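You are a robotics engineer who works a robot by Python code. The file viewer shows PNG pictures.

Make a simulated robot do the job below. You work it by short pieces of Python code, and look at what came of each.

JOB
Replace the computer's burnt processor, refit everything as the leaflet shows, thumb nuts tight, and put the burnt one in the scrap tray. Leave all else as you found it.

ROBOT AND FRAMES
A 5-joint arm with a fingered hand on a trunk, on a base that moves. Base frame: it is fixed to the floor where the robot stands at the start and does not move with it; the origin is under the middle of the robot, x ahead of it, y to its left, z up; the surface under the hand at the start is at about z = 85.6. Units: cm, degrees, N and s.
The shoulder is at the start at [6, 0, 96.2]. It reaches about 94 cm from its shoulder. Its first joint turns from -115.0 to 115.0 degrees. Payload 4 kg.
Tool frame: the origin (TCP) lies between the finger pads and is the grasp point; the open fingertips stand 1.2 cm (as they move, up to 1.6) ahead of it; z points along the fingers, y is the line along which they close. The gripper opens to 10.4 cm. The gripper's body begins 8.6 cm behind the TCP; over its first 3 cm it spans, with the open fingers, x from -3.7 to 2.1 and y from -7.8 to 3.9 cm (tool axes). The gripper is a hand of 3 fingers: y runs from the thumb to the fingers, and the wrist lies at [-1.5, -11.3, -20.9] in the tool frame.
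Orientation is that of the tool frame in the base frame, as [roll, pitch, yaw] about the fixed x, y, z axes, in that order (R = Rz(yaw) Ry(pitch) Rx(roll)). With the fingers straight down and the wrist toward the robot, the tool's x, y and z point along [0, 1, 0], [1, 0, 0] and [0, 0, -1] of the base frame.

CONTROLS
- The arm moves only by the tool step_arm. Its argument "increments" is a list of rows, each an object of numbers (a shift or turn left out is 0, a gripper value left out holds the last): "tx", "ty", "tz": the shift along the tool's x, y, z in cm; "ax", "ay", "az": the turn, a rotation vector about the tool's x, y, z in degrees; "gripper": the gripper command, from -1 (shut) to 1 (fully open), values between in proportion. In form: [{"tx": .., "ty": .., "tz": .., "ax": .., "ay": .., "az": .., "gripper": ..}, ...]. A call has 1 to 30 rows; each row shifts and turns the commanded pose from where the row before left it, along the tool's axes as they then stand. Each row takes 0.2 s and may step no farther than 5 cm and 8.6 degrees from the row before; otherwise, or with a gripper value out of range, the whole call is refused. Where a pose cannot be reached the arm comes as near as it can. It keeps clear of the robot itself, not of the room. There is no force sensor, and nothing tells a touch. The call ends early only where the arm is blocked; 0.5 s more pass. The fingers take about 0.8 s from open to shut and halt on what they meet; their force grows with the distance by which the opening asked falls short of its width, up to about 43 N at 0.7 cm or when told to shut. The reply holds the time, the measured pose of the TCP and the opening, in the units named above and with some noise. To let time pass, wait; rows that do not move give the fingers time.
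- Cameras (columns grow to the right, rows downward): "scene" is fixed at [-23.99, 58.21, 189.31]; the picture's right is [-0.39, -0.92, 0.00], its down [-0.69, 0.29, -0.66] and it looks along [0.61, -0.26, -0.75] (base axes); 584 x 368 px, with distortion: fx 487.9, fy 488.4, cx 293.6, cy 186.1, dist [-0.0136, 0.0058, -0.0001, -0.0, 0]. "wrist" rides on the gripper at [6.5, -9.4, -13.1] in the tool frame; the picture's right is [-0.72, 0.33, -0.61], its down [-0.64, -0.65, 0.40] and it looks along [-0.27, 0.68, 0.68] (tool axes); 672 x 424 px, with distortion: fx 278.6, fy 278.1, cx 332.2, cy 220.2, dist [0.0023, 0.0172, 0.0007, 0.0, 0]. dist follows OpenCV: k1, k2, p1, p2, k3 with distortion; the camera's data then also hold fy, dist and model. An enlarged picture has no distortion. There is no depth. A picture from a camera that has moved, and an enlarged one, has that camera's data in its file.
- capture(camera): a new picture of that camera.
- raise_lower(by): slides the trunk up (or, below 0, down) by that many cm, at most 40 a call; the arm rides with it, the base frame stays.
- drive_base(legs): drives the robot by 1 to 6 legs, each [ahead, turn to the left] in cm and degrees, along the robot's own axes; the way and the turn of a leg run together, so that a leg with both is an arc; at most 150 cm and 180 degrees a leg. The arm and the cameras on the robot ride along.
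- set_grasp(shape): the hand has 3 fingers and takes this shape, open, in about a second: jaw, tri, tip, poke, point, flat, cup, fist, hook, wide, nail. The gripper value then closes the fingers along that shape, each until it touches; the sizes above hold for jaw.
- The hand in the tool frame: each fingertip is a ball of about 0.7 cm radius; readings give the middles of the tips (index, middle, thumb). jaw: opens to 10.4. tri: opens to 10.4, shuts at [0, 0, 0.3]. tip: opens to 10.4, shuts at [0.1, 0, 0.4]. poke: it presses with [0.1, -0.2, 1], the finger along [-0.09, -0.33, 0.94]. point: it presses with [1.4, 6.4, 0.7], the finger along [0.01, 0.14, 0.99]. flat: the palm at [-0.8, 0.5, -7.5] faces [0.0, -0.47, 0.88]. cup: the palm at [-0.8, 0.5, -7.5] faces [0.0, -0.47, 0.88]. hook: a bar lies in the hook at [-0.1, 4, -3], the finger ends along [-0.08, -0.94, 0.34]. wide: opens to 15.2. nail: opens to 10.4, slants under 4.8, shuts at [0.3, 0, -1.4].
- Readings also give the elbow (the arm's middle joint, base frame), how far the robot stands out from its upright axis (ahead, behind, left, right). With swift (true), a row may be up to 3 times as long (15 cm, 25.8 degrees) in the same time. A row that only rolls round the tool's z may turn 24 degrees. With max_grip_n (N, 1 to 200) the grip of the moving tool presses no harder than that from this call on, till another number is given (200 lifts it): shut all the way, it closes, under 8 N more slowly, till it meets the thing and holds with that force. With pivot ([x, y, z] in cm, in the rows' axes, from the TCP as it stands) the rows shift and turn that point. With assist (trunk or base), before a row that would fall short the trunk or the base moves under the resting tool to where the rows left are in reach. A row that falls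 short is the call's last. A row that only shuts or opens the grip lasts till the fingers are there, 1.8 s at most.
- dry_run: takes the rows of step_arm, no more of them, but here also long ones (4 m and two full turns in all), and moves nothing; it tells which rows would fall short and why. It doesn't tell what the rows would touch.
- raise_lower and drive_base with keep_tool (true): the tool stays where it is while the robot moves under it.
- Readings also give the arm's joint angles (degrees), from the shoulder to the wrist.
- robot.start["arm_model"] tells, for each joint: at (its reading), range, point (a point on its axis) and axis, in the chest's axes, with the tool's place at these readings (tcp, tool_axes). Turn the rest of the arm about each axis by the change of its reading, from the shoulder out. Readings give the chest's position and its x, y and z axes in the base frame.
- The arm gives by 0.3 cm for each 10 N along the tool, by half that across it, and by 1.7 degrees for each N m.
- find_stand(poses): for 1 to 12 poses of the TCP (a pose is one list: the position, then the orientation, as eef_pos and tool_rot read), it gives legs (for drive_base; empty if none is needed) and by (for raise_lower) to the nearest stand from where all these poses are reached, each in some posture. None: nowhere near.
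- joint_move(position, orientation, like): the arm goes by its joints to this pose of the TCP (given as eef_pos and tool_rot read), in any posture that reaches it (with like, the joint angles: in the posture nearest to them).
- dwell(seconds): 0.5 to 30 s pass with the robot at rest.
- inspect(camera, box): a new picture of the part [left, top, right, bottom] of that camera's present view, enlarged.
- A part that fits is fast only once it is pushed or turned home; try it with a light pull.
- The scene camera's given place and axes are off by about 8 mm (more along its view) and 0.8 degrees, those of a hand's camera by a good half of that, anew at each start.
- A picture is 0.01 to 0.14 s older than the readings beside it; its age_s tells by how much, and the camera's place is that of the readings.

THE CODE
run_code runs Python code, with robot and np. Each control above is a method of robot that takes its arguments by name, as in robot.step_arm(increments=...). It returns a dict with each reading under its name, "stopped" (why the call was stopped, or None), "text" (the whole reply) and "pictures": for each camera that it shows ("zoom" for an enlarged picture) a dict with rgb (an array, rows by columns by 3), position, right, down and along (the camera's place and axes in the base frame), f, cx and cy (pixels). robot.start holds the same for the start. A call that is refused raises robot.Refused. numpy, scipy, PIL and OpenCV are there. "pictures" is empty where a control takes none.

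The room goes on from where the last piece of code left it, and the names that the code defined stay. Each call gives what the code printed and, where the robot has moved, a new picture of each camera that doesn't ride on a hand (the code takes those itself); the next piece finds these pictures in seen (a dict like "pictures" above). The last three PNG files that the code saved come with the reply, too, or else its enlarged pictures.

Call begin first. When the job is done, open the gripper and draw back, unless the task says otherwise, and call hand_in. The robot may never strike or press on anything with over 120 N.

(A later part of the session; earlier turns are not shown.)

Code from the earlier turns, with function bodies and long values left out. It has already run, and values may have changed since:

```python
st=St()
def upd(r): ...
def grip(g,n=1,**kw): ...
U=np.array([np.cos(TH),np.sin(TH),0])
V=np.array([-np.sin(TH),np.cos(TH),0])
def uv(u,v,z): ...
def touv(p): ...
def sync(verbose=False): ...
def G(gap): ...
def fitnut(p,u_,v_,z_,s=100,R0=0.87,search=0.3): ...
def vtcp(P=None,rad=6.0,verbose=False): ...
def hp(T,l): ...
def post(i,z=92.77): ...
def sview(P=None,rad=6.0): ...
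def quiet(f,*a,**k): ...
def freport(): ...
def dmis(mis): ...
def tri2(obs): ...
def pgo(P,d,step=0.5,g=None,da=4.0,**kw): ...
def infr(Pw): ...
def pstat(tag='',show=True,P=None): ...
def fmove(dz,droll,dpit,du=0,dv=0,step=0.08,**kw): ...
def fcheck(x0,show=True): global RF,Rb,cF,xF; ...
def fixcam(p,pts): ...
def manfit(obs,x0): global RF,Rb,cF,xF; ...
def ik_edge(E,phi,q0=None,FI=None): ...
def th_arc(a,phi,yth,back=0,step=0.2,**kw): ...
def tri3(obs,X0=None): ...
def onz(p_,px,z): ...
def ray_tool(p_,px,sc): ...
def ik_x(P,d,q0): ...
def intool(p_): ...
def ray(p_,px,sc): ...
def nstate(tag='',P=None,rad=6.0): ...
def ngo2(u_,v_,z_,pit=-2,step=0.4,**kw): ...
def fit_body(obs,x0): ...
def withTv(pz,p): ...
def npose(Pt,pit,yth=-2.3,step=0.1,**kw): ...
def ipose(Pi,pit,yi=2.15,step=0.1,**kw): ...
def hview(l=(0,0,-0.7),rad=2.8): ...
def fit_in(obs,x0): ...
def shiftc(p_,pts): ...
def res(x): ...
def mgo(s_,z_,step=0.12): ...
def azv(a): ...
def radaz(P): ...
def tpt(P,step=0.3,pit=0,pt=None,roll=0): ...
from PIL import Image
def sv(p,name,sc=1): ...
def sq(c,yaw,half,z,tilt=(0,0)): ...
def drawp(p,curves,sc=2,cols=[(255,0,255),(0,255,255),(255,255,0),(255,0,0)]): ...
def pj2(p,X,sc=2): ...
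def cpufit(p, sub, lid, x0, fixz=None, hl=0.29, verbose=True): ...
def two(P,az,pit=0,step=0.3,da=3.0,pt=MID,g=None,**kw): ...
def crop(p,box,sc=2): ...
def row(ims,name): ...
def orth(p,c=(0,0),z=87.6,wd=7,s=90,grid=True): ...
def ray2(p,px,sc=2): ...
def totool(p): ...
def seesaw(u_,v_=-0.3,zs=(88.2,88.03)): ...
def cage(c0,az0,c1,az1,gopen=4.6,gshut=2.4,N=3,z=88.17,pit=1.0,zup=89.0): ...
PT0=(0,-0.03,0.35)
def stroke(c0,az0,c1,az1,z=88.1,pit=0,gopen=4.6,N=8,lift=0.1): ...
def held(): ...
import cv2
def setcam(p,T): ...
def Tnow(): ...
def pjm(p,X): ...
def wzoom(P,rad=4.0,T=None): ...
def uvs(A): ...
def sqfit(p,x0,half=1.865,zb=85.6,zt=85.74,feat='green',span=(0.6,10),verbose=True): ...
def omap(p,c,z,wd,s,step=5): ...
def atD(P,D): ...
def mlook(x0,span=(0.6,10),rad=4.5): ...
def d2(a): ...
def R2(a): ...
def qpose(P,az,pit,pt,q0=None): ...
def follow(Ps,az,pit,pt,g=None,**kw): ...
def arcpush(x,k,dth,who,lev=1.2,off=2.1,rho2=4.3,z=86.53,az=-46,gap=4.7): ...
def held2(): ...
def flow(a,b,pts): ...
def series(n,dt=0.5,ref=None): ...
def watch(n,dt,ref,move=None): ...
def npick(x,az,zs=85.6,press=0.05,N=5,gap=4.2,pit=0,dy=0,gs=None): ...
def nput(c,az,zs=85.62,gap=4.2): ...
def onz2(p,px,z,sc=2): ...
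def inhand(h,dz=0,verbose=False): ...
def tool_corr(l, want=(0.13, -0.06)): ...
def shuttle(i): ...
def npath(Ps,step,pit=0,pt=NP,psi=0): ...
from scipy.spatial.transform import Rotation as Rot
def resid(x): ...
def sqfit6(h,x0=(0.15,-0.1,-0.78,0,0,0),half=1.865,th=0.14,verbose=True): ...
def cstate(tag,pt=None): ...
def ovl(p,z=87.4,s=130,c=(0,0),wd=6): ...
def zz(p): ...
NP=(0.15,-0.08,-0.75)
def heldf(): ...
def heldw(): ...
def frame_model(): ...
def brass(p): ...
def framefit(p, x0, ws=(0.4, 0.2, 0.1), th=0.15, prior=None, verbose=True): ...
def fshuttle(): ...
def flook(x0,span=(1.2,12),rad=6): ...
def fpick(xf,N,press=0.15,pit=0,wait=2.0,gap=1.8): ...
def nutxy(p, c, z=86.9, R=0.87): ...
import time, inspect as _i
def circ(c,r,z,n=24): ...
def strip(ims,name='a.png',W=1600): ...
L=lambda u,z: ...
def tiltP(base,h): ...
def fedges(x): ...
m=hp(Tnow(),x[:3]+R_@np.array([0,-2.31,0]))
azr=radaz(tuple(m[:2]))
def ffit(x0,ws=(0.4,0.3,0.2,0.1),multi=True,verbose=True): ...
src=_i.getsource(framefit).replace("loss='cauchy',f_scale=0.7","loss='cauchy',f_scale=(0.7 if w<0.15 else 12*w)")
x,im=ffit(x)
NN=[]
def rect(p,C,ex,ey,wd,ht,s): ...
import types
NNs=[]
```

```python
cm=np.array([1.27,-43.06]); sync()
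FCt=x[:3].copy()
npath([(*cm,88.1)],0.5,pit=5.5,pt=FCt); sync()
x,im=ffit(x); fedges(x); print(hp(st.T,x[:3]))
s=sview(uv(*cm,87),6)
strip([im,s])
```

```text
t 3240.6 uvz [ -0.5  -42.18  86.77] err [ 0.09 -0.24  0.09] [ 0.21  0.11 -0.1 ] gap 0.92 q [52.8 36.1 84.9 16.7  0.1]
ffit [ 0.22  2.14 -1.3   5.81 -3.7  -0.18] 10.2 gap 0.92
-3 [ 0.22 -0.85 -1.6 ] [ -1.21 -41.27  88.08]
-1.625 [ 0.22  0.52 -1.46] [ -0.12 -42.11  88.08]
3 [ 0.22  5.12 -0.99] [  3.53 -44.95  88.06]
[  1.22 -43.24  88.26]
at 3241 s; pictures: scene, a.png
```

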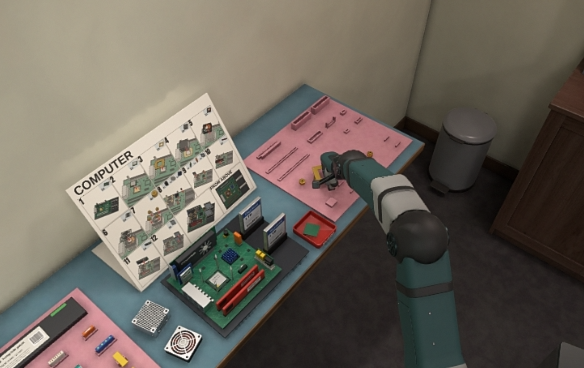

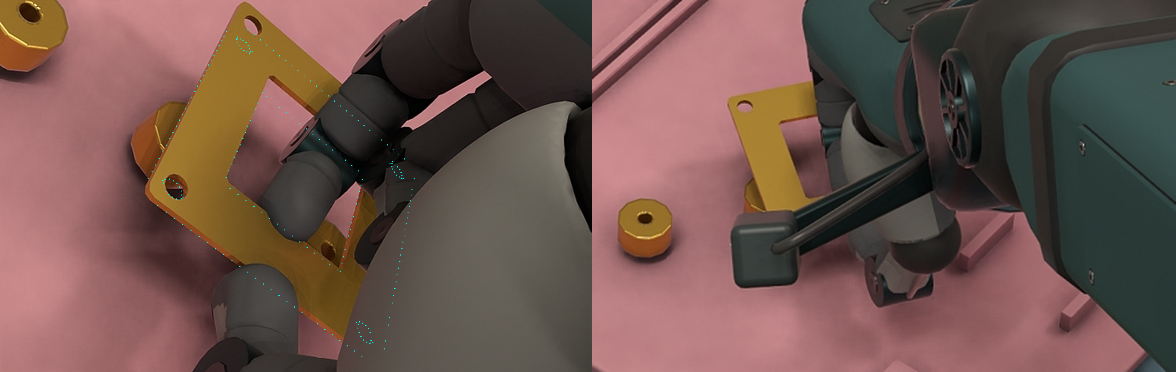

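```python
x,im=ffit([0.24,2.3,-1.55,-3,-1,-1.3],ws=(0.4,0.4,0.3,0.2,0.1)); fedges(x); print(hp(st.T,x[:3]),st.r['fingertips'])
Image.fromarray(im).save('a.png')
```

```text
ffit [ 0.25  2.44 -1.24 -1.27 -0.19 -2.87] 16.9 gap 0.92
-3 [ 0.1  -0.56 -1.17] [ -1.   -41.57  87.68]
-1.625 [ 0.17  0.82 -1.2 ] [  0.12 -42.36  87.85]
3 [ 0.4   5.44 -1.3 ] [  3.88 -44.99  88.4 ]
[  1.48 -43.41  88.23] [[0.3, 1.01, -1.48], [-0.83, -0.28, -5.83], [0.17, -1.4, -1.42]]
at 3241 s; pictures: a.png
```

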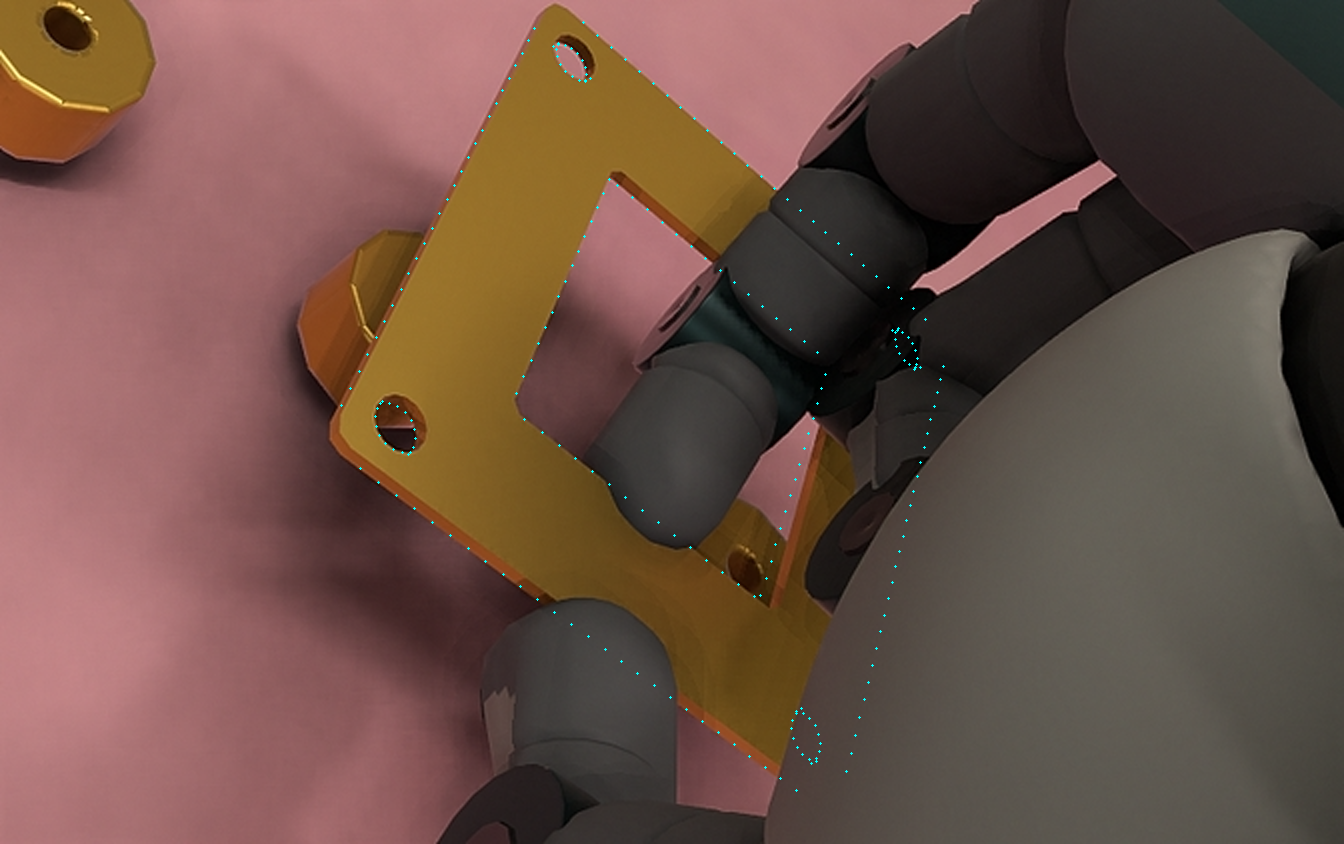

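```python
x,im=ffit([0.3,2.25,-1.45,-0.5,-1,-2.5],ws=(0.3,0.2,0.1),multi=False); FCt=np.array([0.28,2.28,-1.42]); sync()
two((*cm,87.6),radaz(tuple(cm)),pit=0.5,step=0.2,da=1.5,pt=FCt); sync()
x,im=ffit(x,ws=(0.3,0.2,0.1),multi=False); print(hp(st.T,x[:3]))
Image.fromarray(im).save('a.png')
```

```text
ffit [ 0.25  2.43 -1.25 -1.23 -0.31 -2.78] 16.8 gap 0.92
t 3241.9 uvz [ -0.76 -41.96  86.04] err [-0.06 -0.06 -0.12] [ 0.12  0.03 -0.  ] gap 0.93 q [52.8 38.2 80.3 24.1 -0.2]
ffit [ 0.27  2.47 -1.2   0.31  0.15 -2.8 ] 17.6 gap 0.93
[  1.36 -43.25  87.26]
at 3242 s; pictures: scene, a.png
```

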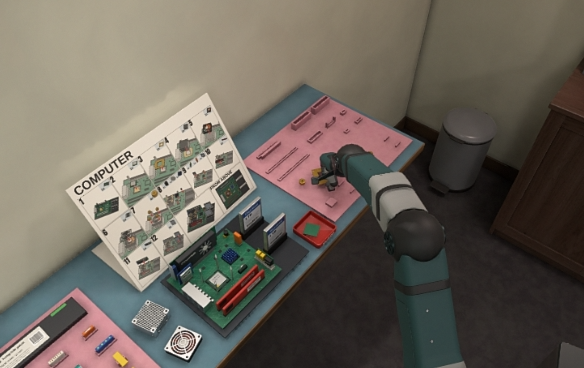

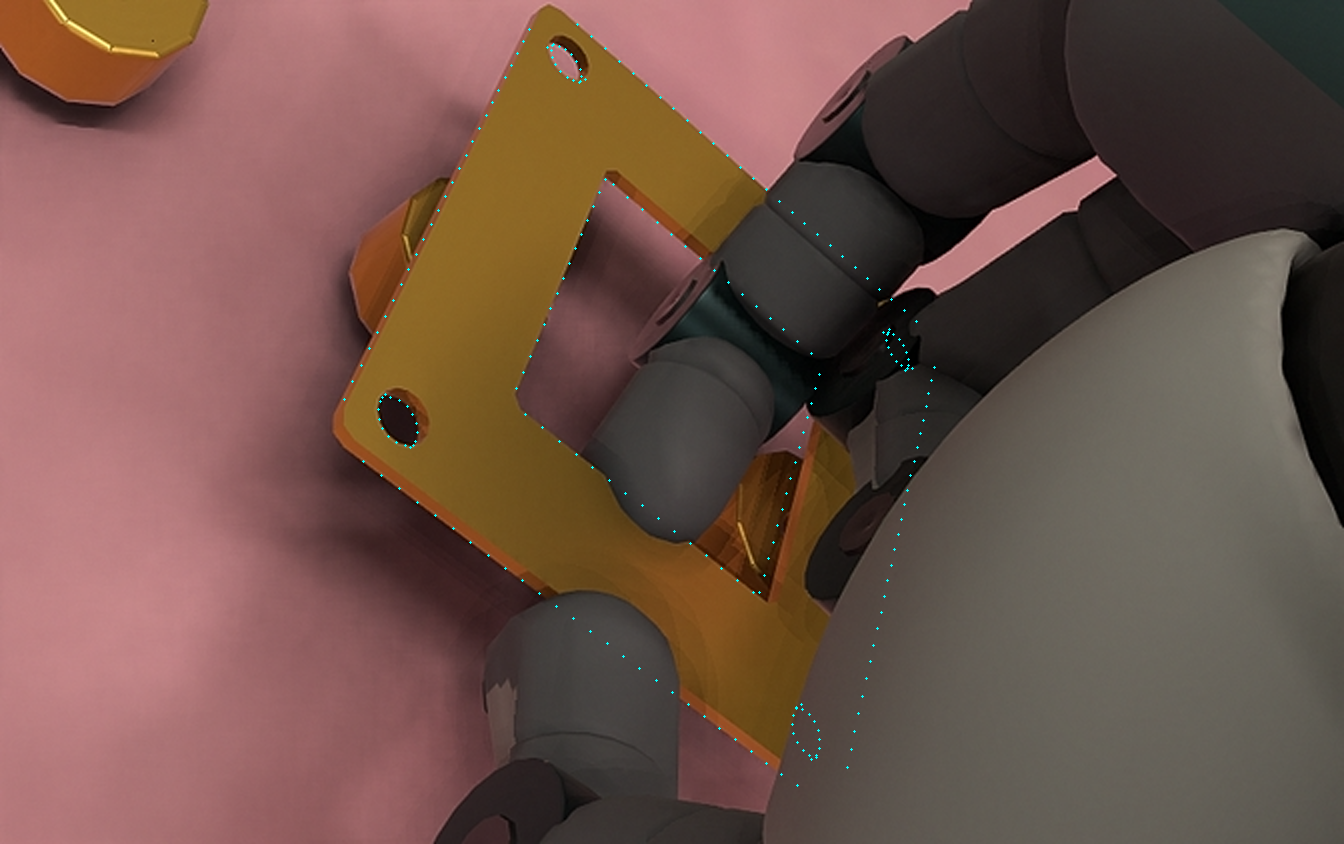

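```python
npath([(*cm,87.02)],0.12,pit=0.5,pt=FCt); print(hp(st.T,FCt))
a=heldw()
grip(G(1.7),4); b=heldw(); print(st.r['fingertips'])
x,im=ffit(x,ws=(0.3,0.2,0.1),multi=False); print(hp(st.T,x[:3]))
strip([a,im])
```

```text
t 3243.3 uvz [ -0.76 -41.89  85.56] err [-0.07 -0.   -0.02] [-0.01  0.15  0.22] gap 0.93 q [52.7 38.6 80.7 23.2 -0.1]
[  1.21 -43.05  87.  ]
t 3244.9 uvz [ -0.76 -41.89  85.57] err [-0.08  0.   -0.01] [-0.01  0.15  0.22] gap 1.65 q [52.7 38.6 80.7 23.2 -0.1]
[[0.28, 1.66, -1.31], [-0.86, -0.48, -4.9], [0.25, -1.74, -1.46]]
ffit [ 0.26  2.61 -1.24 -0.32  0.67 -3.  ] 19.1 gap 1.65
[  1.45 -43.27  86.83]
at 3245 s; pictures: scene, a.png
```

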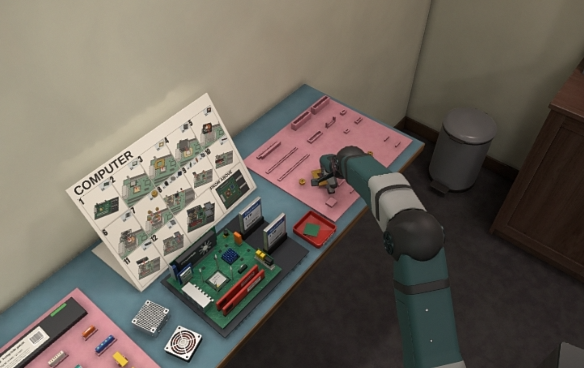

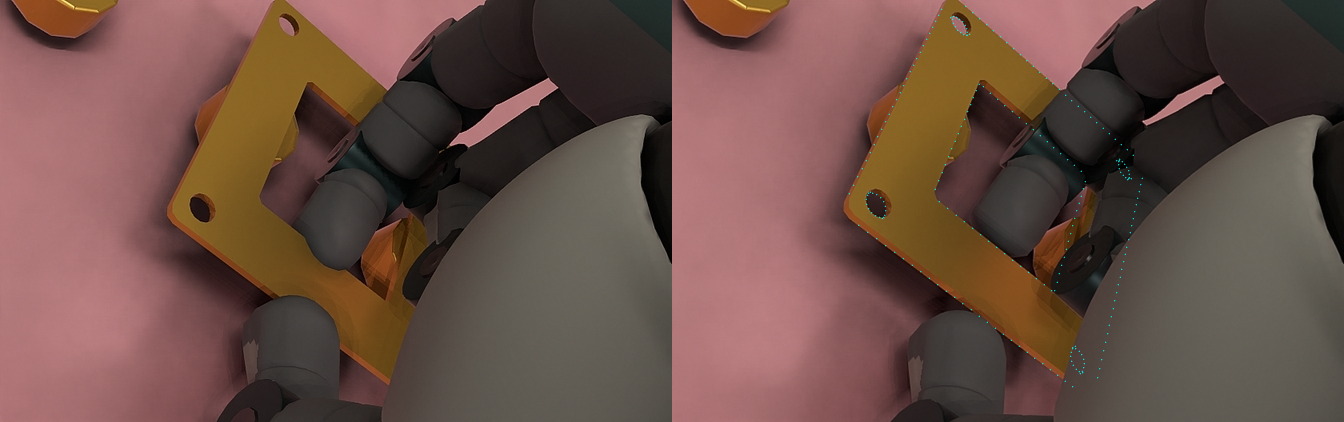

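```python
grip(G(2.05),2); sync(); Pn=hp(st.Tc,NP); Pn[:2]+=0.12*d2(-36.3)
npath([(Pn[0],Pn[1],Pn[2]+0.1),(Pn[0],Pn[1],88.0)],0.25,pit=0.5)
npath([(*cm,91.0)],1.0); 
r=robot.set_grasp(shape='jaw'); upd(r); st.g=1.0
sync(); grip(G(7.4),3,max_grip_n=4); sync(); print(st.r['fingertips'])
npath([(*cm,89.0)],0.7,pt=PT0); sync()
pw=wzoom(uv(*cm,87),6.5); xa=sqfit(pw,[*cm,-34],half=3.0,zb=86.9,zt=87.05,feat='y',span=(0.4,4))
Image.fromarray(drawp(pw,[sq(xa[:2],xa[2],3.0,87.05),sq(xa[:2],xa[2],1.625,87.05)],sc=2)).save('a.png')
```

```text
t 3245.7 uvz [ -0.76 -41.89  85.57] err [-0.08  0.   -0.01] [-0.01  0.15  0.22] gap 1.97 q [52.7 38.6 80.7 23.2 -0.1]
t 3247.6 uvz [ -0.77 -41.77  87.48] err [-0.2   0.2   0.23] [0.07 0.09 0.21] gap 1.97 q [52.6 37.3 79.7 25.5 -0.1]
t 3248.8 uvz [  1.31 -43.18  90.35] err [0.11 0.04 0.1 ] [0.18 0.24 0.13] gap 1.97 q [52.5 40.1 69.8 33.1  0.1]
t 3251.4 uvz [  1.31 -43.21  90.37] err [0.01 0.11 0.02] [0.19 0.25 0.13] gap 7.45 q [52.5 40.1 69.9 33.   0.1]
[[0.65, 4.3, 0.44], [-1.08, 4.41, 0.49], [-0.02, -4.45, 0.31]]
t 3252.1 uvz [  1.34 -43.14  89.34] err [ 0.05 -0.07 -0.01] [ 0.2   0.1  -0.01] gap 7.42 q [52.5 40.7 70.4 31.9  0.1]
sq [  1.49 -43.22 -34.23] score 0.42
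at 3252 s; pictures: scene, a.png
```

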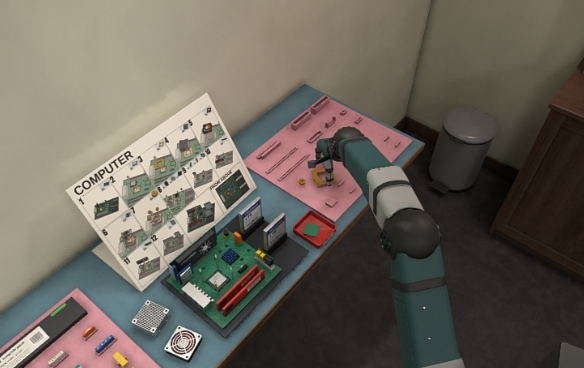

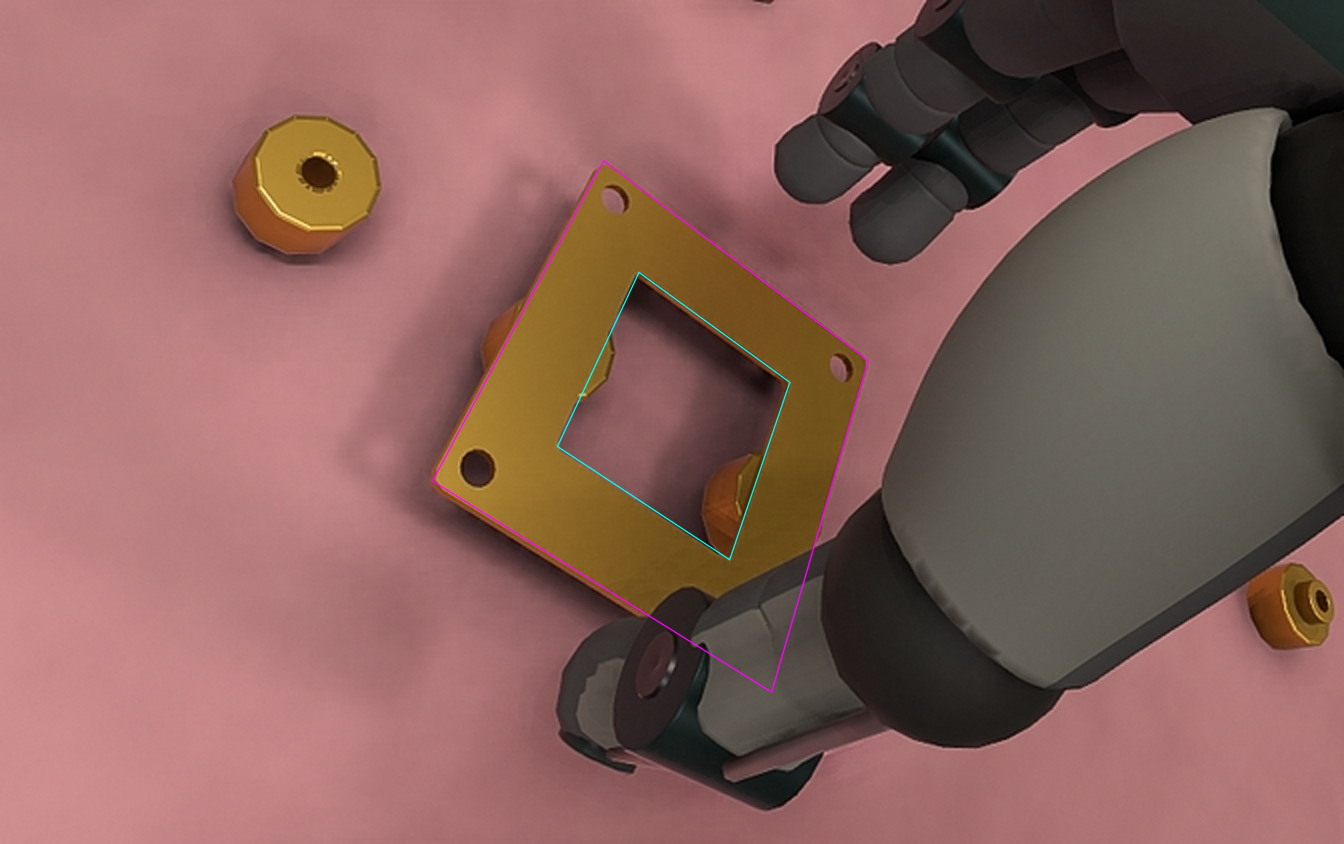

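```python
JP=np.array([-0.1,-0.05,0.2]); cf=xa[:2].copy()
npath([(*cf,87.8)],0.5,pit=1.0,pt=JP); sync()
npath([(*cf,86.975)],0.2,pit=1.0,pt=JP); print(hp(st.T,JP))
def jw(): return wzoom(uv(*hp(st.Tc,JP)),5.5)
def jfit(x0,ws=(0.4,0.3,0.2,0.1),verbose=True):
    pw=setcam(jw(),np.eye(4)); x,im=framefit(pw,x0,ws=ws,verbose=False)
    if verbose: print('jfit',x.round(2),'gap',st.r['finger_gap'],st.r['fingertips'])
    return x,im
xj,im0=jfit([-0.1,-0.05,0.12,1,0,-2])
grip(G(6.5),2,max_grip_n=4); grip(G(5.45),4)
xj,im1=jfit(xj)
npath([(*cf,87.4)],0.12,pit=1.0,pt=JP)
xj,im2=jfit(xj)
strip([im0,im2])
```

```text
t 3253.1 uvz [  1.6  -43.23  87.92] err [ 0.02 -0.06 -0.08] [0.2  0.11 0.01] gap 7.42 q [52.4 41.5 71.7 28.9  0. ]
t 3254.5 uvz [  1.62 -43.32  87.27] err [ 0.03 -0.15  0.09] [0.2  0.11 0.11] gap 7.42 q [52.4 42.1 72.  28.   0.1]
[  1.52 -43.37  87.07]
jfit [-0.08 -0.2   0.12  0.47 -0.01 -3.25] gap 7.42 [[0.65, 4.3, 0.44], [-1.08, 4.41, 0.49], [-0.06, -4.51, 0.24]]
t 3255.6 uvz [  1.62 -43.32  87.27] err [ 0.03 -0.15  0.09] [0.2  0.11 0.11] gap 6.51 q [52.4 42.1 72.  28.   0.1]
t 3257.3 uvz [  1.62 -43.32  87.26] err [ 0.03 -0.15  0.08] [0.2  0.11 0.01] gap 4.97 q [52.4 42.1 72.  28.   0.1]
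jfit [ 0.08 -0.13 -0.71 17.47 -3.42  0.87] gap 4.97 [[0.6, 3.22, 0.42], [-1.07, 3.37, 0.36], [-0.07, -3.15, 0.27]]
t 3258.4 uvz [  1.62 -43.17  87.44] err [ 0.04 -0.   -0.16] [0.2  0.1  0.01] gap 4.9 q [52.4 41.7 72.  28.4  0.1]
jfit [ 0.09 -0.17 -0.71 17.57 -3.81  1.21] gap 4.9 [[0.6, 3.22, 0.42], [-1.08, 3.18, 0.44], [0.01, -3.27, 0.29]]
at 3258 s; pictures: scene, a.png
```

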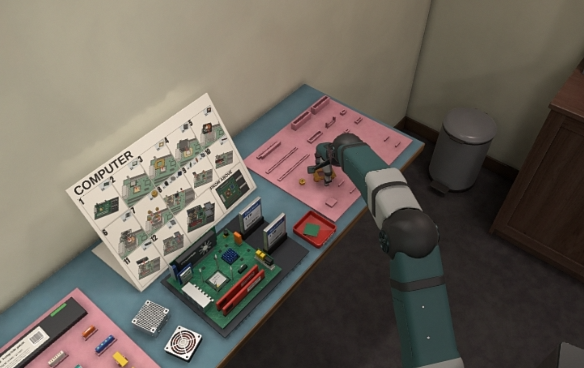

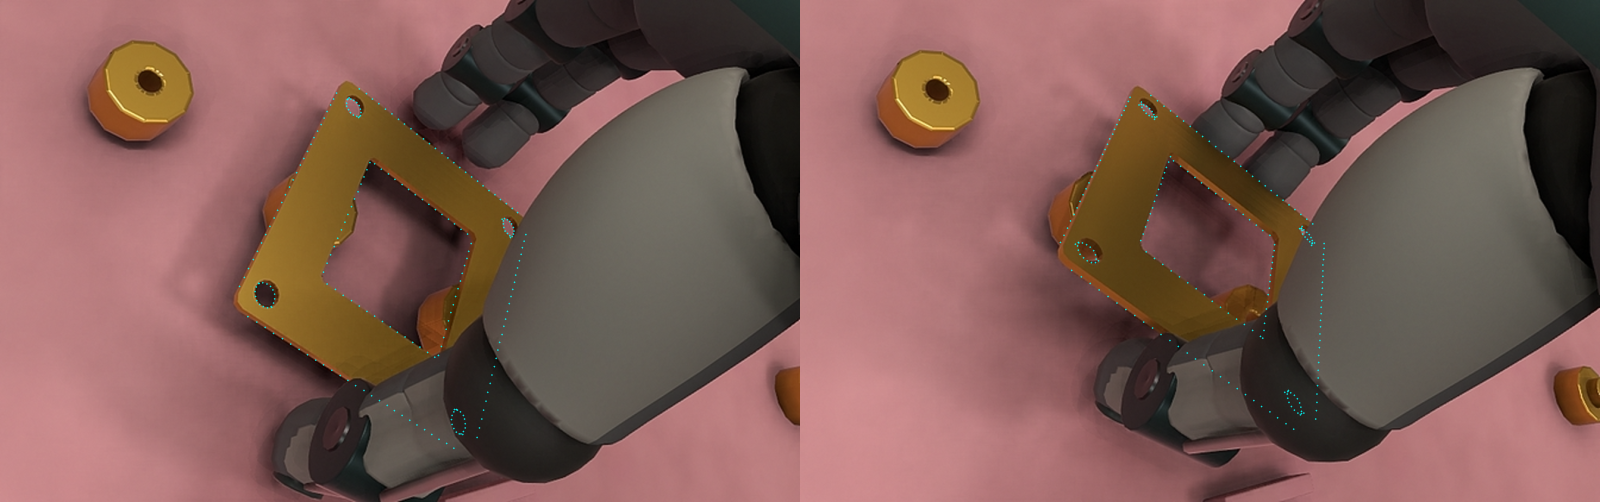

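```python
sync(); cf2=cf+0.1*d2(-36.3)
npath([(*cf2,86.72)],0.15,pit=2.0,pt=JP); print(hp(st.T,JP))
ims=[]
for gp in (5.8,6.3,7.0):
    grip(G(gp),2,max_grip_n=1.5); xj,im=jfit(xj if gp<6 else [-0.08,-0.2,-0.2,2,0,-1],ws=(0.5,0.4,0.3,0.2,0.1)); ims.append(im)
strip(ims)
```

```text
t 3259.7 uvz [  1.57 -43.34  87.04] err [-0.09 -0.11  0.12] [ 0.02 -0.13  0.1 ] gap 4.94 q [52.4 41.5 73.8 25.5  0.1]
[  1.48 -43.39  86.84]
t 3260.9 uvz [  1.57 -43.32  87.03] err [-0.09 -0.09  0.11] [ 0.02 -0.13  0.2 ] gap 5.85 q [52.4 41.5 73.8 25.5  0.1]
jfit [ 0.09 -0.09 -0.12  5.91 -0.12  1.51] gap 5.85 [[0.59, 3.58, 0.33], [-1.08, 3.64, 0.47], [0.03, -3.82, 0.39]]
t 3261.7 uvz [  1.57 -43.33  87.02] err [-0.09 -0.1   0.1 ] [ 0.02 -0.13  0.2 ] gap 6.48 q [52.4 41.5 73.8 25.5  0.1]
jfit [ 0.1  -0.18 -0.11  1.82 -0.01  1.47] gap 6.48 [[0.57, 3.82, 0.38], [-1.19, 3.8, 0.4], [0.04, -4.04, 0.28]]
t 3262.5 uvz [  1.58 -43.33  87.02] err [-0.09 -0.1   0.1 ] [ 0.02 -0.13  0.2 ] gap 7.12 q [52.4 41.5 73.8 25.5  0.1]
jfit [ 0.1  -0.19 -0.12  1.88  0.02  1.5 ] gap 7.12 [[0.64, 4.06, 0.47], [-1.19, 4.16, 0.39], [-0.06, -4.25, 0.33]]
at 3263 s; pictures: scene, a.png
```

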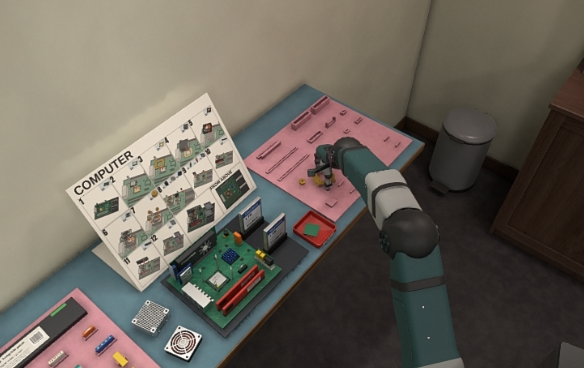

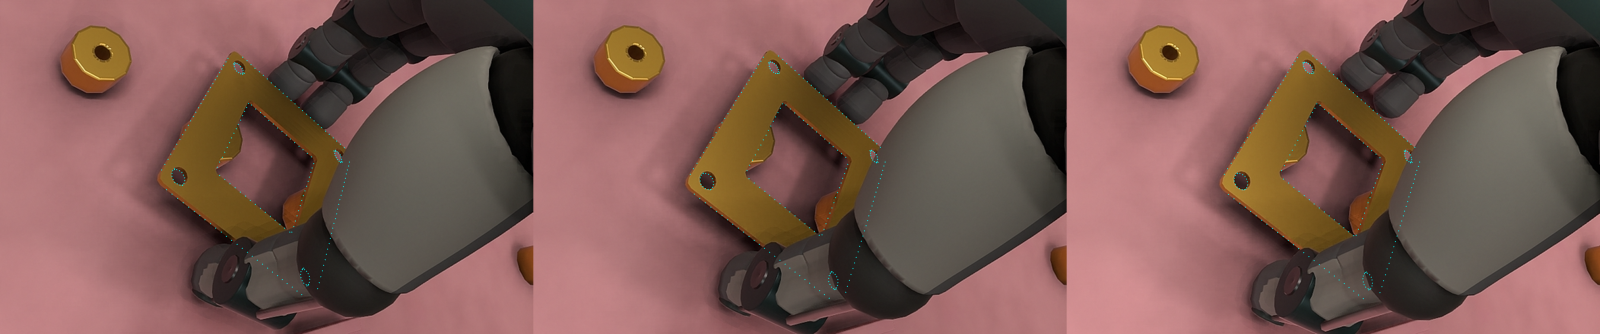

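```python
sync(); print(hp(st.T,xj[:3]))
cf=hp(st.T,xj[:3])[:2]
JP=np.array([-0.1,-0.08,-0.2])
npath([(*cf,87.05)],0.12,pit=1.0,pt=JP); print(hp(st.T,JP))
xj,im0=jfit([-0.1,-0.08,-0.2,1,0,1.5])
grip(G(6.3),2,max_grip_n=1.5); grip(G(5.8),3)
xj,im1=jfit(xj)
npath([(*cf,87.5)],0.1,pit=1.0,pt=JP); print(hp(st.T,xj[:3]))
xj,im2=jfit(xj); print(hp(st.T,xj[:3]))
strip([im1,im2])
```

```text
[  1.48 -43.13  87.14]
t 3263.2 uvz [  1.65 -43.11  86.78] err [ 0.05 -0.01 -0.07] [ 0.02 -0.13 -0.25] gap 7.12 q [52.4 41.9 73.  26.9  0.2]
[  1.52 -43.14  86.98]
jfit [ 0.07 -0.06 -0.2   0.86 -0.06  1.35] gap 7.12 [[0.64, 4.06, 0.47], [-1.19, 4.16, 0.39], [-0.06, -4.25, 0.33]]
t 3267.0 uvz [  1.65 -43.1   86.78] err [ 0.04  0.   -0.07] [ 0.02 -0.13 -0.15] gap 6.55 q [52.4 41.9 72.9 27.   0.2]
t 3269.3 uvz [  1.65 -43.09  86.79] err [ 0.05  0.01 -0.06] [ 0.02 -0.13 -0.25] gap 5.86 q [52.4 41.9 72.9 27.   0.2]
jfit [ 0.06  0.01 -0.2   1.07 -0.08  1.32] gap 5.86 [[0.65, 3.62, 0.35], [-1.09, 3.61, 0.36], [0.03, -3.69, 0.36]]
t 3270.9 uvz [  1.48 -43.09  87.31] err [-0.12  0.01  0.01] [ 0.02 -0.13 -0.24] gap 5.75 q [52.4 41.4 72.9 27.5  0.2]
[  1.52 -43.05  87.51]
jfit [ 0.09 -0.03 -0.08  0.73 -6.33  1.09] gap 5.75 [[0.65, 3.62, 0.35], [-1.12, 3.43, 0.35], [0.03, -3.69, 0.36]]
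[  1.52 -43.    87.39]
at 3271 s; pictures: scene, a.png
```

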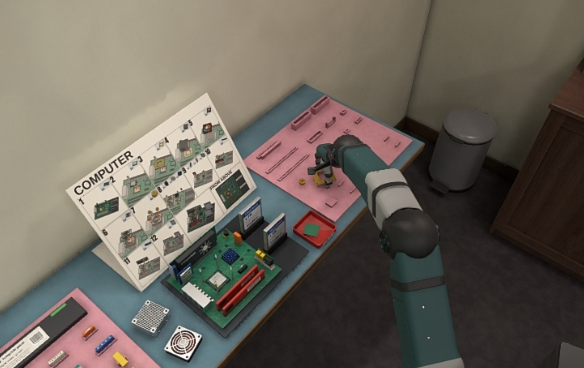

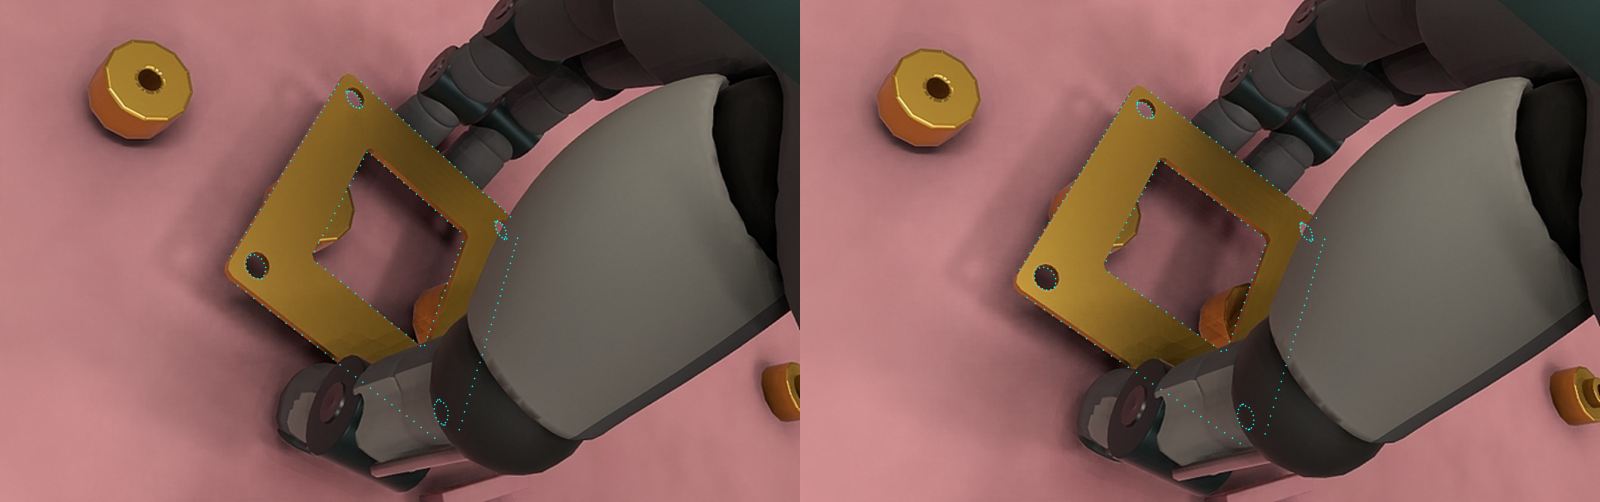

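```python
npath([(*cf,87.05)],0.12,pit=1.0,pt=JP); grip(G(6.9),3); sync()
xj,im0=jfit([0.07,-0.06,-0.2,1,0,1.3]); cf=hp(st.T,xj[:3]); print(cf); cf=cf[:2]
JP=np.array([-0.1,-0.05,0.33])
npath([(*cf,87.1)],0.12,pit=0.4,pt=JP); print(hp(st.T,JP))
xj,im0=jfit([-0.1,-0.05,0.33,0.4,0,1.3])
```

```text
t 3271.9 uvz [  1.52 -43.19  86.92] err [-0.08 -0.09  0.07] [ 0.02 -0.13 -0.15] gap 5.77 q [52.3 41.8 73.  27.   0.2]
t 3273.1 uvz [  1.5  -43.23  86.87] err [-0.1  -0.12  0.02] [ 0.02 -0.13 -0.25] gap 7.09 q [52.4 41.8 73.  27.   0.2]
jfit [ 0.06  0.02 -0.14  0.85 -0.04  1.15] gap 7.09 [[0.62, 4.23, 0.43], [-1.16, 4.11, 0.38], [-0.06, -4.29, 0.33]]
[  1.55 -43.2   87.01]
t 3274.5 uvz [  1.74 -43.12  87.41] err [ 0.09  0.02 -0.02] [-0.03 -0.35 -0.04] gap 7.09 q [52.3 42.  71.6 28.7  0.4]
[  1.64 -43.17  87.08]
jfit [-0.06 -0.09  0.4   0.42 -0.14  1.15] gap 7.09 [[0.62, 4.23, 0.43], [-1.16, 4.11, 0.38], [-0.06, -4.29, 0.33]]
at 3275 s; pictures: scene, 4478_zoom.png, 4480_zoom.png
```

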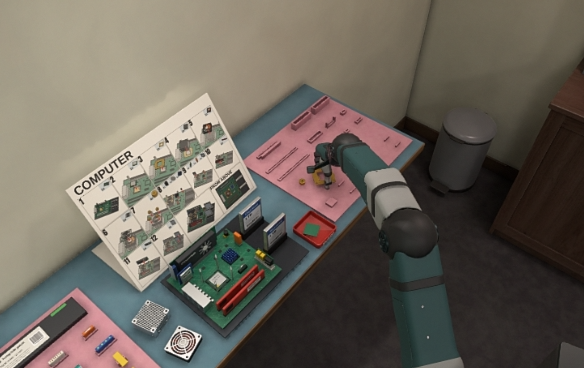

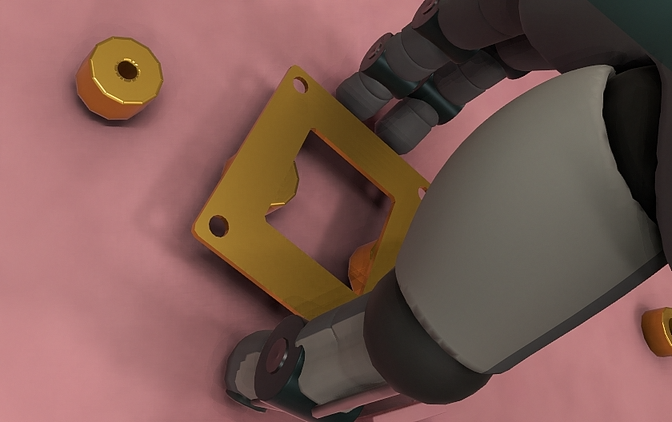

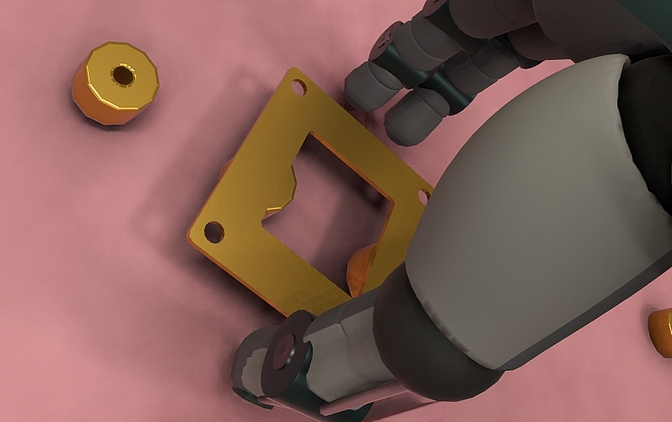

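```python
sync(); npath([(*cf,86.99)],0.06,pit=0.4,pt=JP)
xj,im0=jfit(xj)
grip(G(6.4),2,max_grip_n=5); grip(G(5.5),3)
xj,im1=jfit(xj)
npath([(*cf,87.4)],0.1,pit=0.4,pt=JP)
xj,im2=jfit(xj); print(hp(st.T,xj[:3]))
strip([im1,im2])
```

```text
t 3275.5 uvz [  1.62 -43.16  87.34] err [-0.04 -0.02  0.02] [-0.02 -0.35 -0.05] gap 7.09 q [52.4 41.9 72.  28.4  0.3]
jfit [ 0.03  0.01  0.28  0.4  -0.1   1.1 ] gap 7.09 [[0.62, 4.23, 0.43], [-1.16, 4.11, 0.38], [-0.06, -4.29, 0.33]]
t 3276.7 uvz [  1.62 -43.16  87.34] err [-0.04 -0.02  0.02] [-0.02 -0.35 -0.05] gap 6.25 q [52.4 41.9 72.  28.4  0.3]
t 3277.9 uvz [  1.62 -43.16  87.35] err [-0.04 -0.02  0.03] [-0.02 -0.35 -0.05] gap 5.66 q [52.4 41.9 72.  28.4  0.3]
jfit [ 0.03  0.08  0.27  0.58 -0.14  0.53] gap 5.66 [[0.6, 3.67, 0.42], [-1.07, 3.58, 0.44], [-0.04, -3.49, 0.29]]
t 3279.3 uvz [  1.63 -43.03  87.6 ] err [-0.03  0.11 -0.13] [-0.03 -0.35 -0.04] gap 5.63 q [52.3 41.5 72.1 28.7  0.3]
jfit [0.02 0.08 0.3  0.45 0.03 0.53] gap 5.63 [[0.6, 3.67, 0.42], [-1.07, 3.58, 0.44], [-0.04, -3.49, 0.29]]
[  1.71 -43.06  87.3 ]
at 3279 s; pictures: scene, a.png
```

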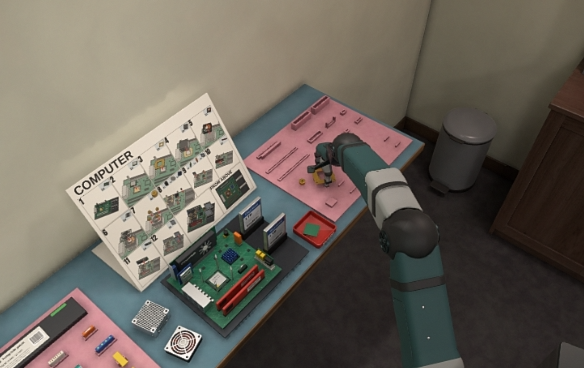

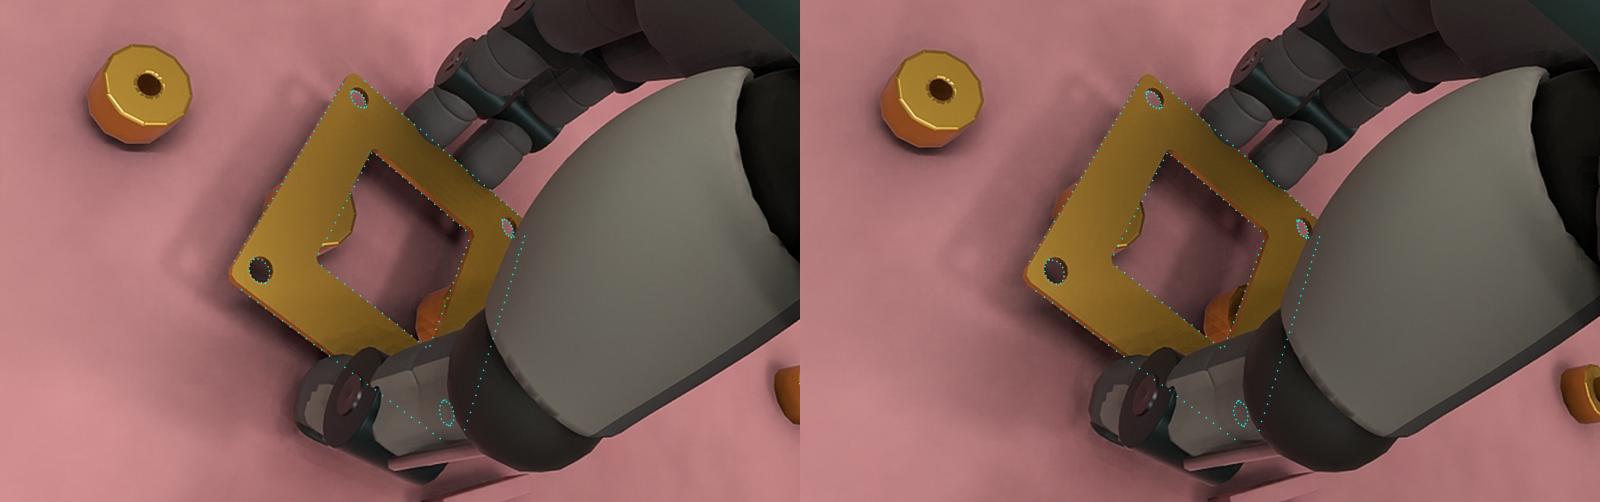

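```python
e_=d2(-36.3); l_=d2(53.7)
def shut():
    Ps=[(*(cf+0.3*l_),87.9),(*(cf-0.3*l_),87.4),(*(cf+0.3*e_),88.2),(*(cf-0.3*e_),87.4),(*cf,88.4),(*cf,87.4)]*2
    quiet(npath,Ps,0.8,pit=0.4,pt=JP)
for i in range(3):
    sync(); shut(); xj,im2=jfit(xj); print(st.r['time'] if 'time' in st.r else '')
Image.fromarray(im2).save('a.png')
```

```text
jfit [ 0.06  0.08  0.23  0.86 -2.11  0.8 ] gap 5.62 [[0.6, 3.67, 0.42], [-1.07, 3.58, 0.44], [-0.04, -3.49, 0.29]]
3283.7
jfit [ 0.01  0.05  0.26  0.48 -2.33 -0.13] gap 5.66 [[0.6, 3.67, 0.42], [-1.07, 3.58, 0.44], [-0.05, -3.48, 0.3]]
3288.0
jfit [ 0.02  0.09  0.25 -0.02  0.78  1.01] gap 5.61 [[0.48, 3.64, 0.4], [-1.07, 3.58, 0.44], [0.02, -3.5, 0.31]]
3292.4
at 3292 s; pictures: scene, a.png
```

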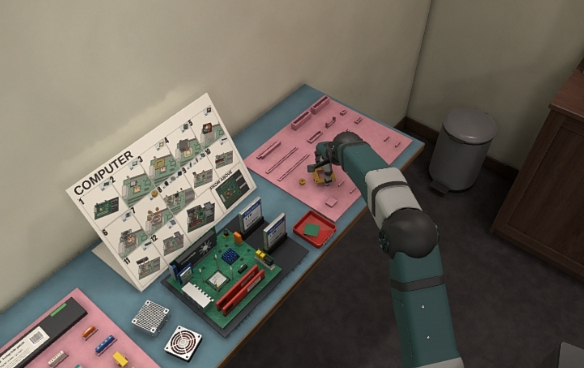

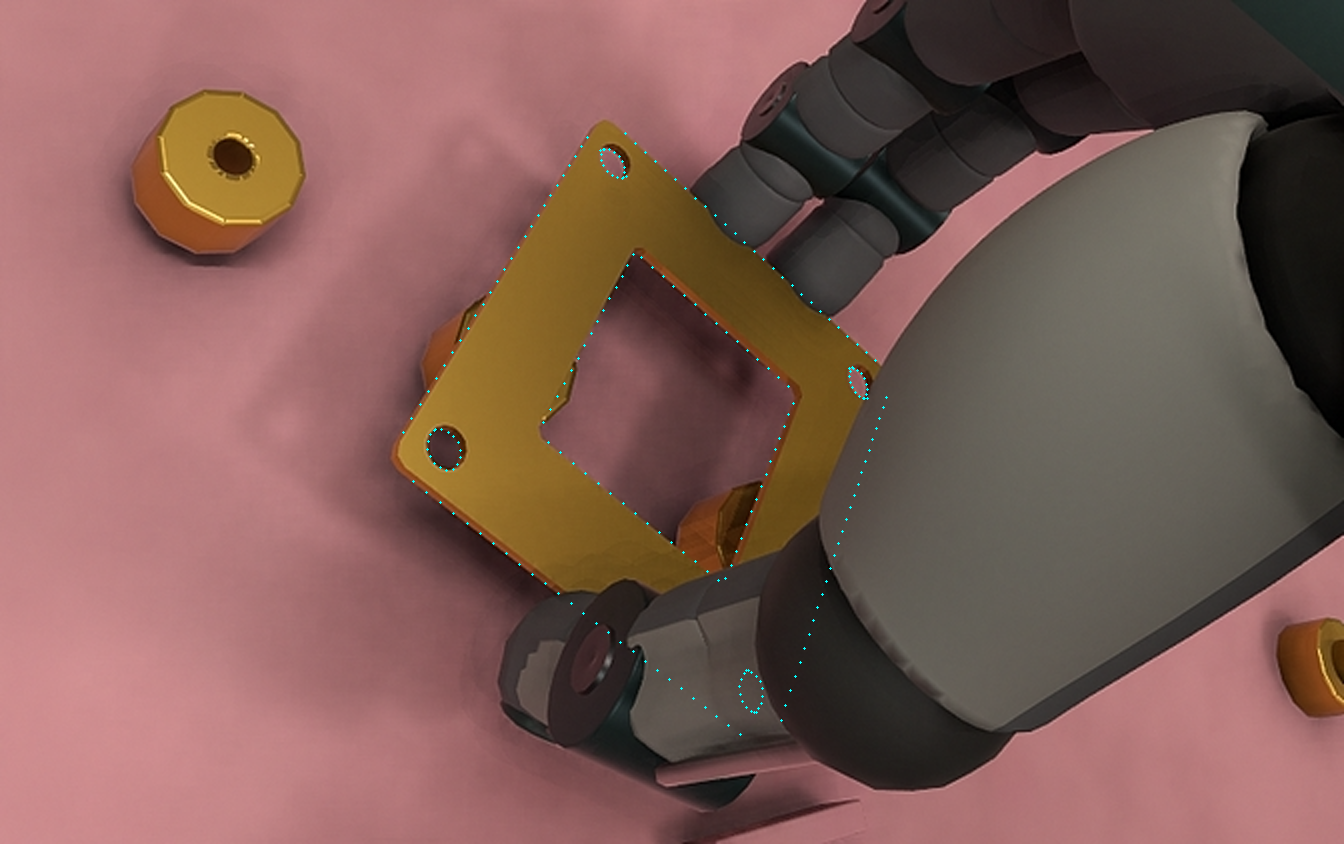

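```python
sync(); npath([(*cf,89.5)],0.7,pit=0.4,pt=JP); npath([(*cf,95)],1.5,pit=0.4,pt=JP); xj,im=jfit(xj)
assert abs(xj[2]-0.28)<0.2 and abs(xj[3])<5 and abs(xj[4])<6
npath([(0.5,-36,102),(0,-7,102),(0,0,97.5)],2.0,pit=0.4,pt=JP); sync()
xj,im=jfit(xj); Image.fromarray(im).save('a.png')
```

```text
t 3293.7 uvz [  1.72 -43.12  89.8 ] err [ 0.06  0.02 -0.03] [-0.13 -0.15  0.06] gap 5.61 q [52.4 40.7 69.8 31.9  0. ]
t 3294.9 uvz [  1.64 -43.33  95.58] err [-0.01 -0.19  0.25] [-0.12 -0.15 -0.04] gap 5.57 q [52.5 38.6 64.2 39.5  0. ]
jfit [0.01 0.09 0.25 0.33 0.5  0.03] gap 5.57 [[0.62, 3.58, 0.43], [-1.07, 3.58, 0.44], [-0.1, -3.54, 0.35]]
t 3300.6 uvz [ 0.12 -0.06 97.78] err [ 0.07 -0.16 -0.05] [-0.01  0.04 -0.16] gap 5.58 q [ 15.3  11.  101.8  29.8   0. ]
jfit [0.05 0.06 0.17 0.8  0.09 0.93] gap 5.58 [[0.62, 3.58, 0.43], [-1.07, 3.58, 0.44], [0.01, -3.53, 0.27]]
at 3301 s; pictures: scene, a.png
```

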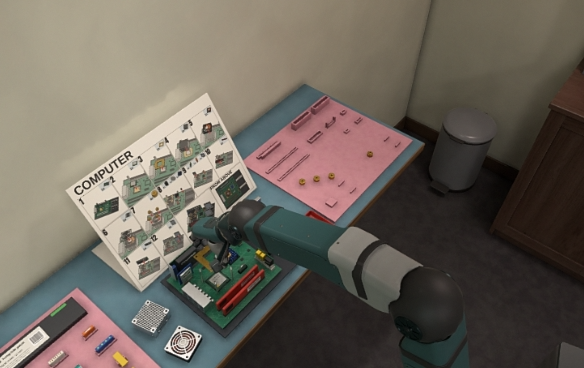

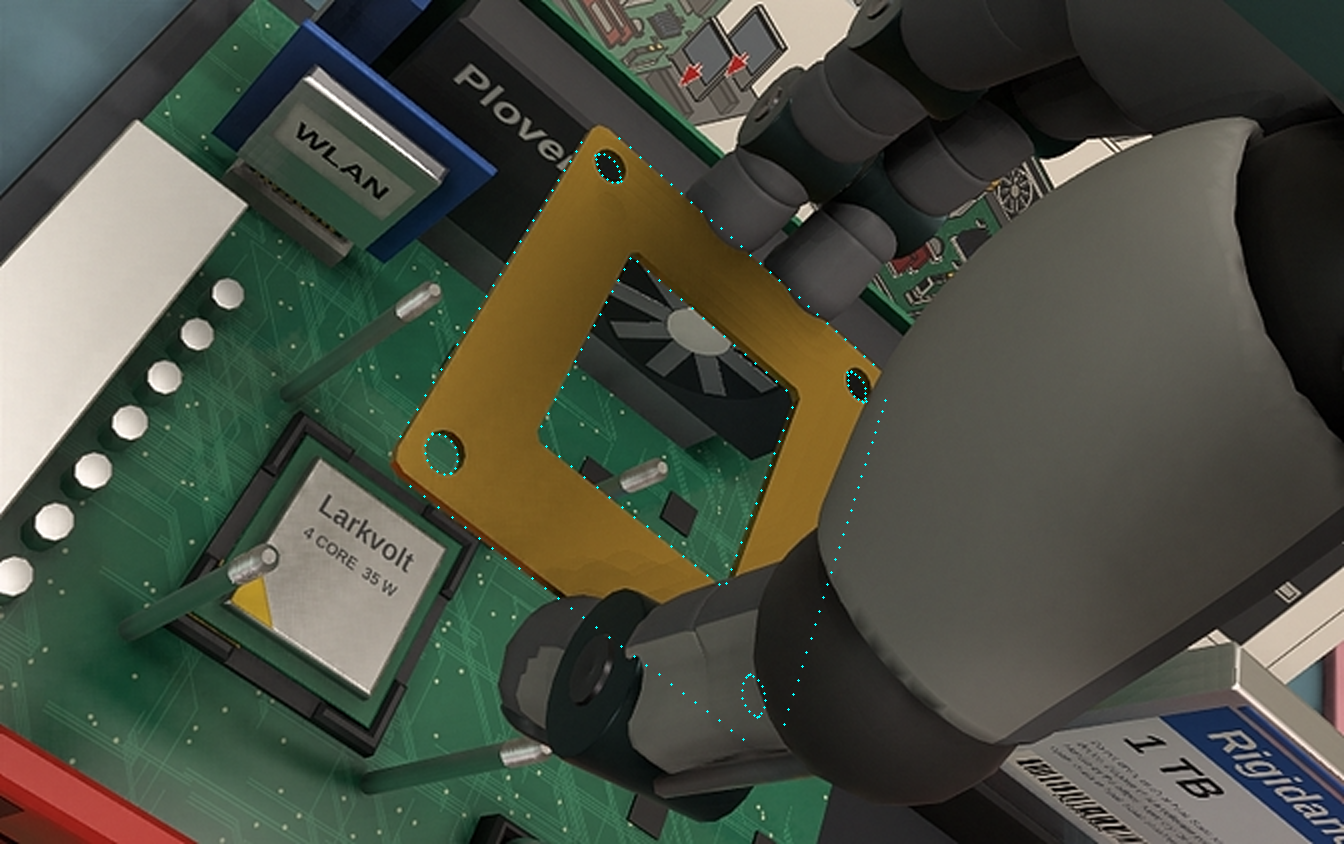

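```python
def fpose(show=True):
    global xj
    p=vtcp(); Tv=p['Tv']
    pw=wzoom(uv(*hp(st.Tc,JP)),5.0); xj,im=framefit(setcam(pw,np.eye(4)),xj,ws=(0.3,0.2,0.1),verbose=False)
    R=Tv[:3,:3]@Rot.from_rotvec(np.radians(xj[3:])).as_matrix(); c=hp(Tv,xj[:3]); y=R[:,1]; x_=R[:,0]
    yaw=np.degrees(np.arctan2(y@V,y@U))
    print('frame',c.round(2),'yaw %.1f pitch %.1f roll %.1f'%(yaw,np.degrees(np.arcsin(y[2])),np.degrees(np.arcsin(x_[2]))),'inhand',xj.round(2),'gap',st.r['finger_gap'],'nlm',p['nlm'],'tcp v/c/r',touv(Tv[:3,3]).round(2),touv(st.Tc[:3,3]).round(2),touv(st.T[:3,3]).round(2))
    pv=setcam(pw,Tv)
    for i in range(4):
        for q_ in pjm(pv,np.array([post(i)])): cv2.drawMarker(im,tuple(np.round((q_+0.5)*2-0.5).astype(int)),(255,0,255),cv2.MARKER_CROSS,9,1)
    if show: Image.fromarray(im).save('a.png')
    return c,yaw,pv,im
JP=xj[:3].copy()
npath([(0,0,94.0)],0.9,pit=0.6,pt=JP); sync()
c,yaw,pv,im=fpose()
```

```text
t 3302.0 uvz [-0.11 -0.14 94.13] err [-0.06 -0.09 -0.04] [-0.01  0.24 -0.1 ] gap 5.58 q [ 15.4  12.7 105.7  24.2  -0.1]
frame [-0.03 -0.13 93.91] yaw -1.3 pitch -0.2 roll 0.0 inhand [0.04 0.09 0.21 0.58 0.06 0.92] gap 5.58 nlm 7 tcp v/c/r [-0.12 -0.17 94.12] [-0.06 -0.05 94.15] [-0.11 -0.14 94.13]
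at 3302 s; pictures: scene, a.png
```

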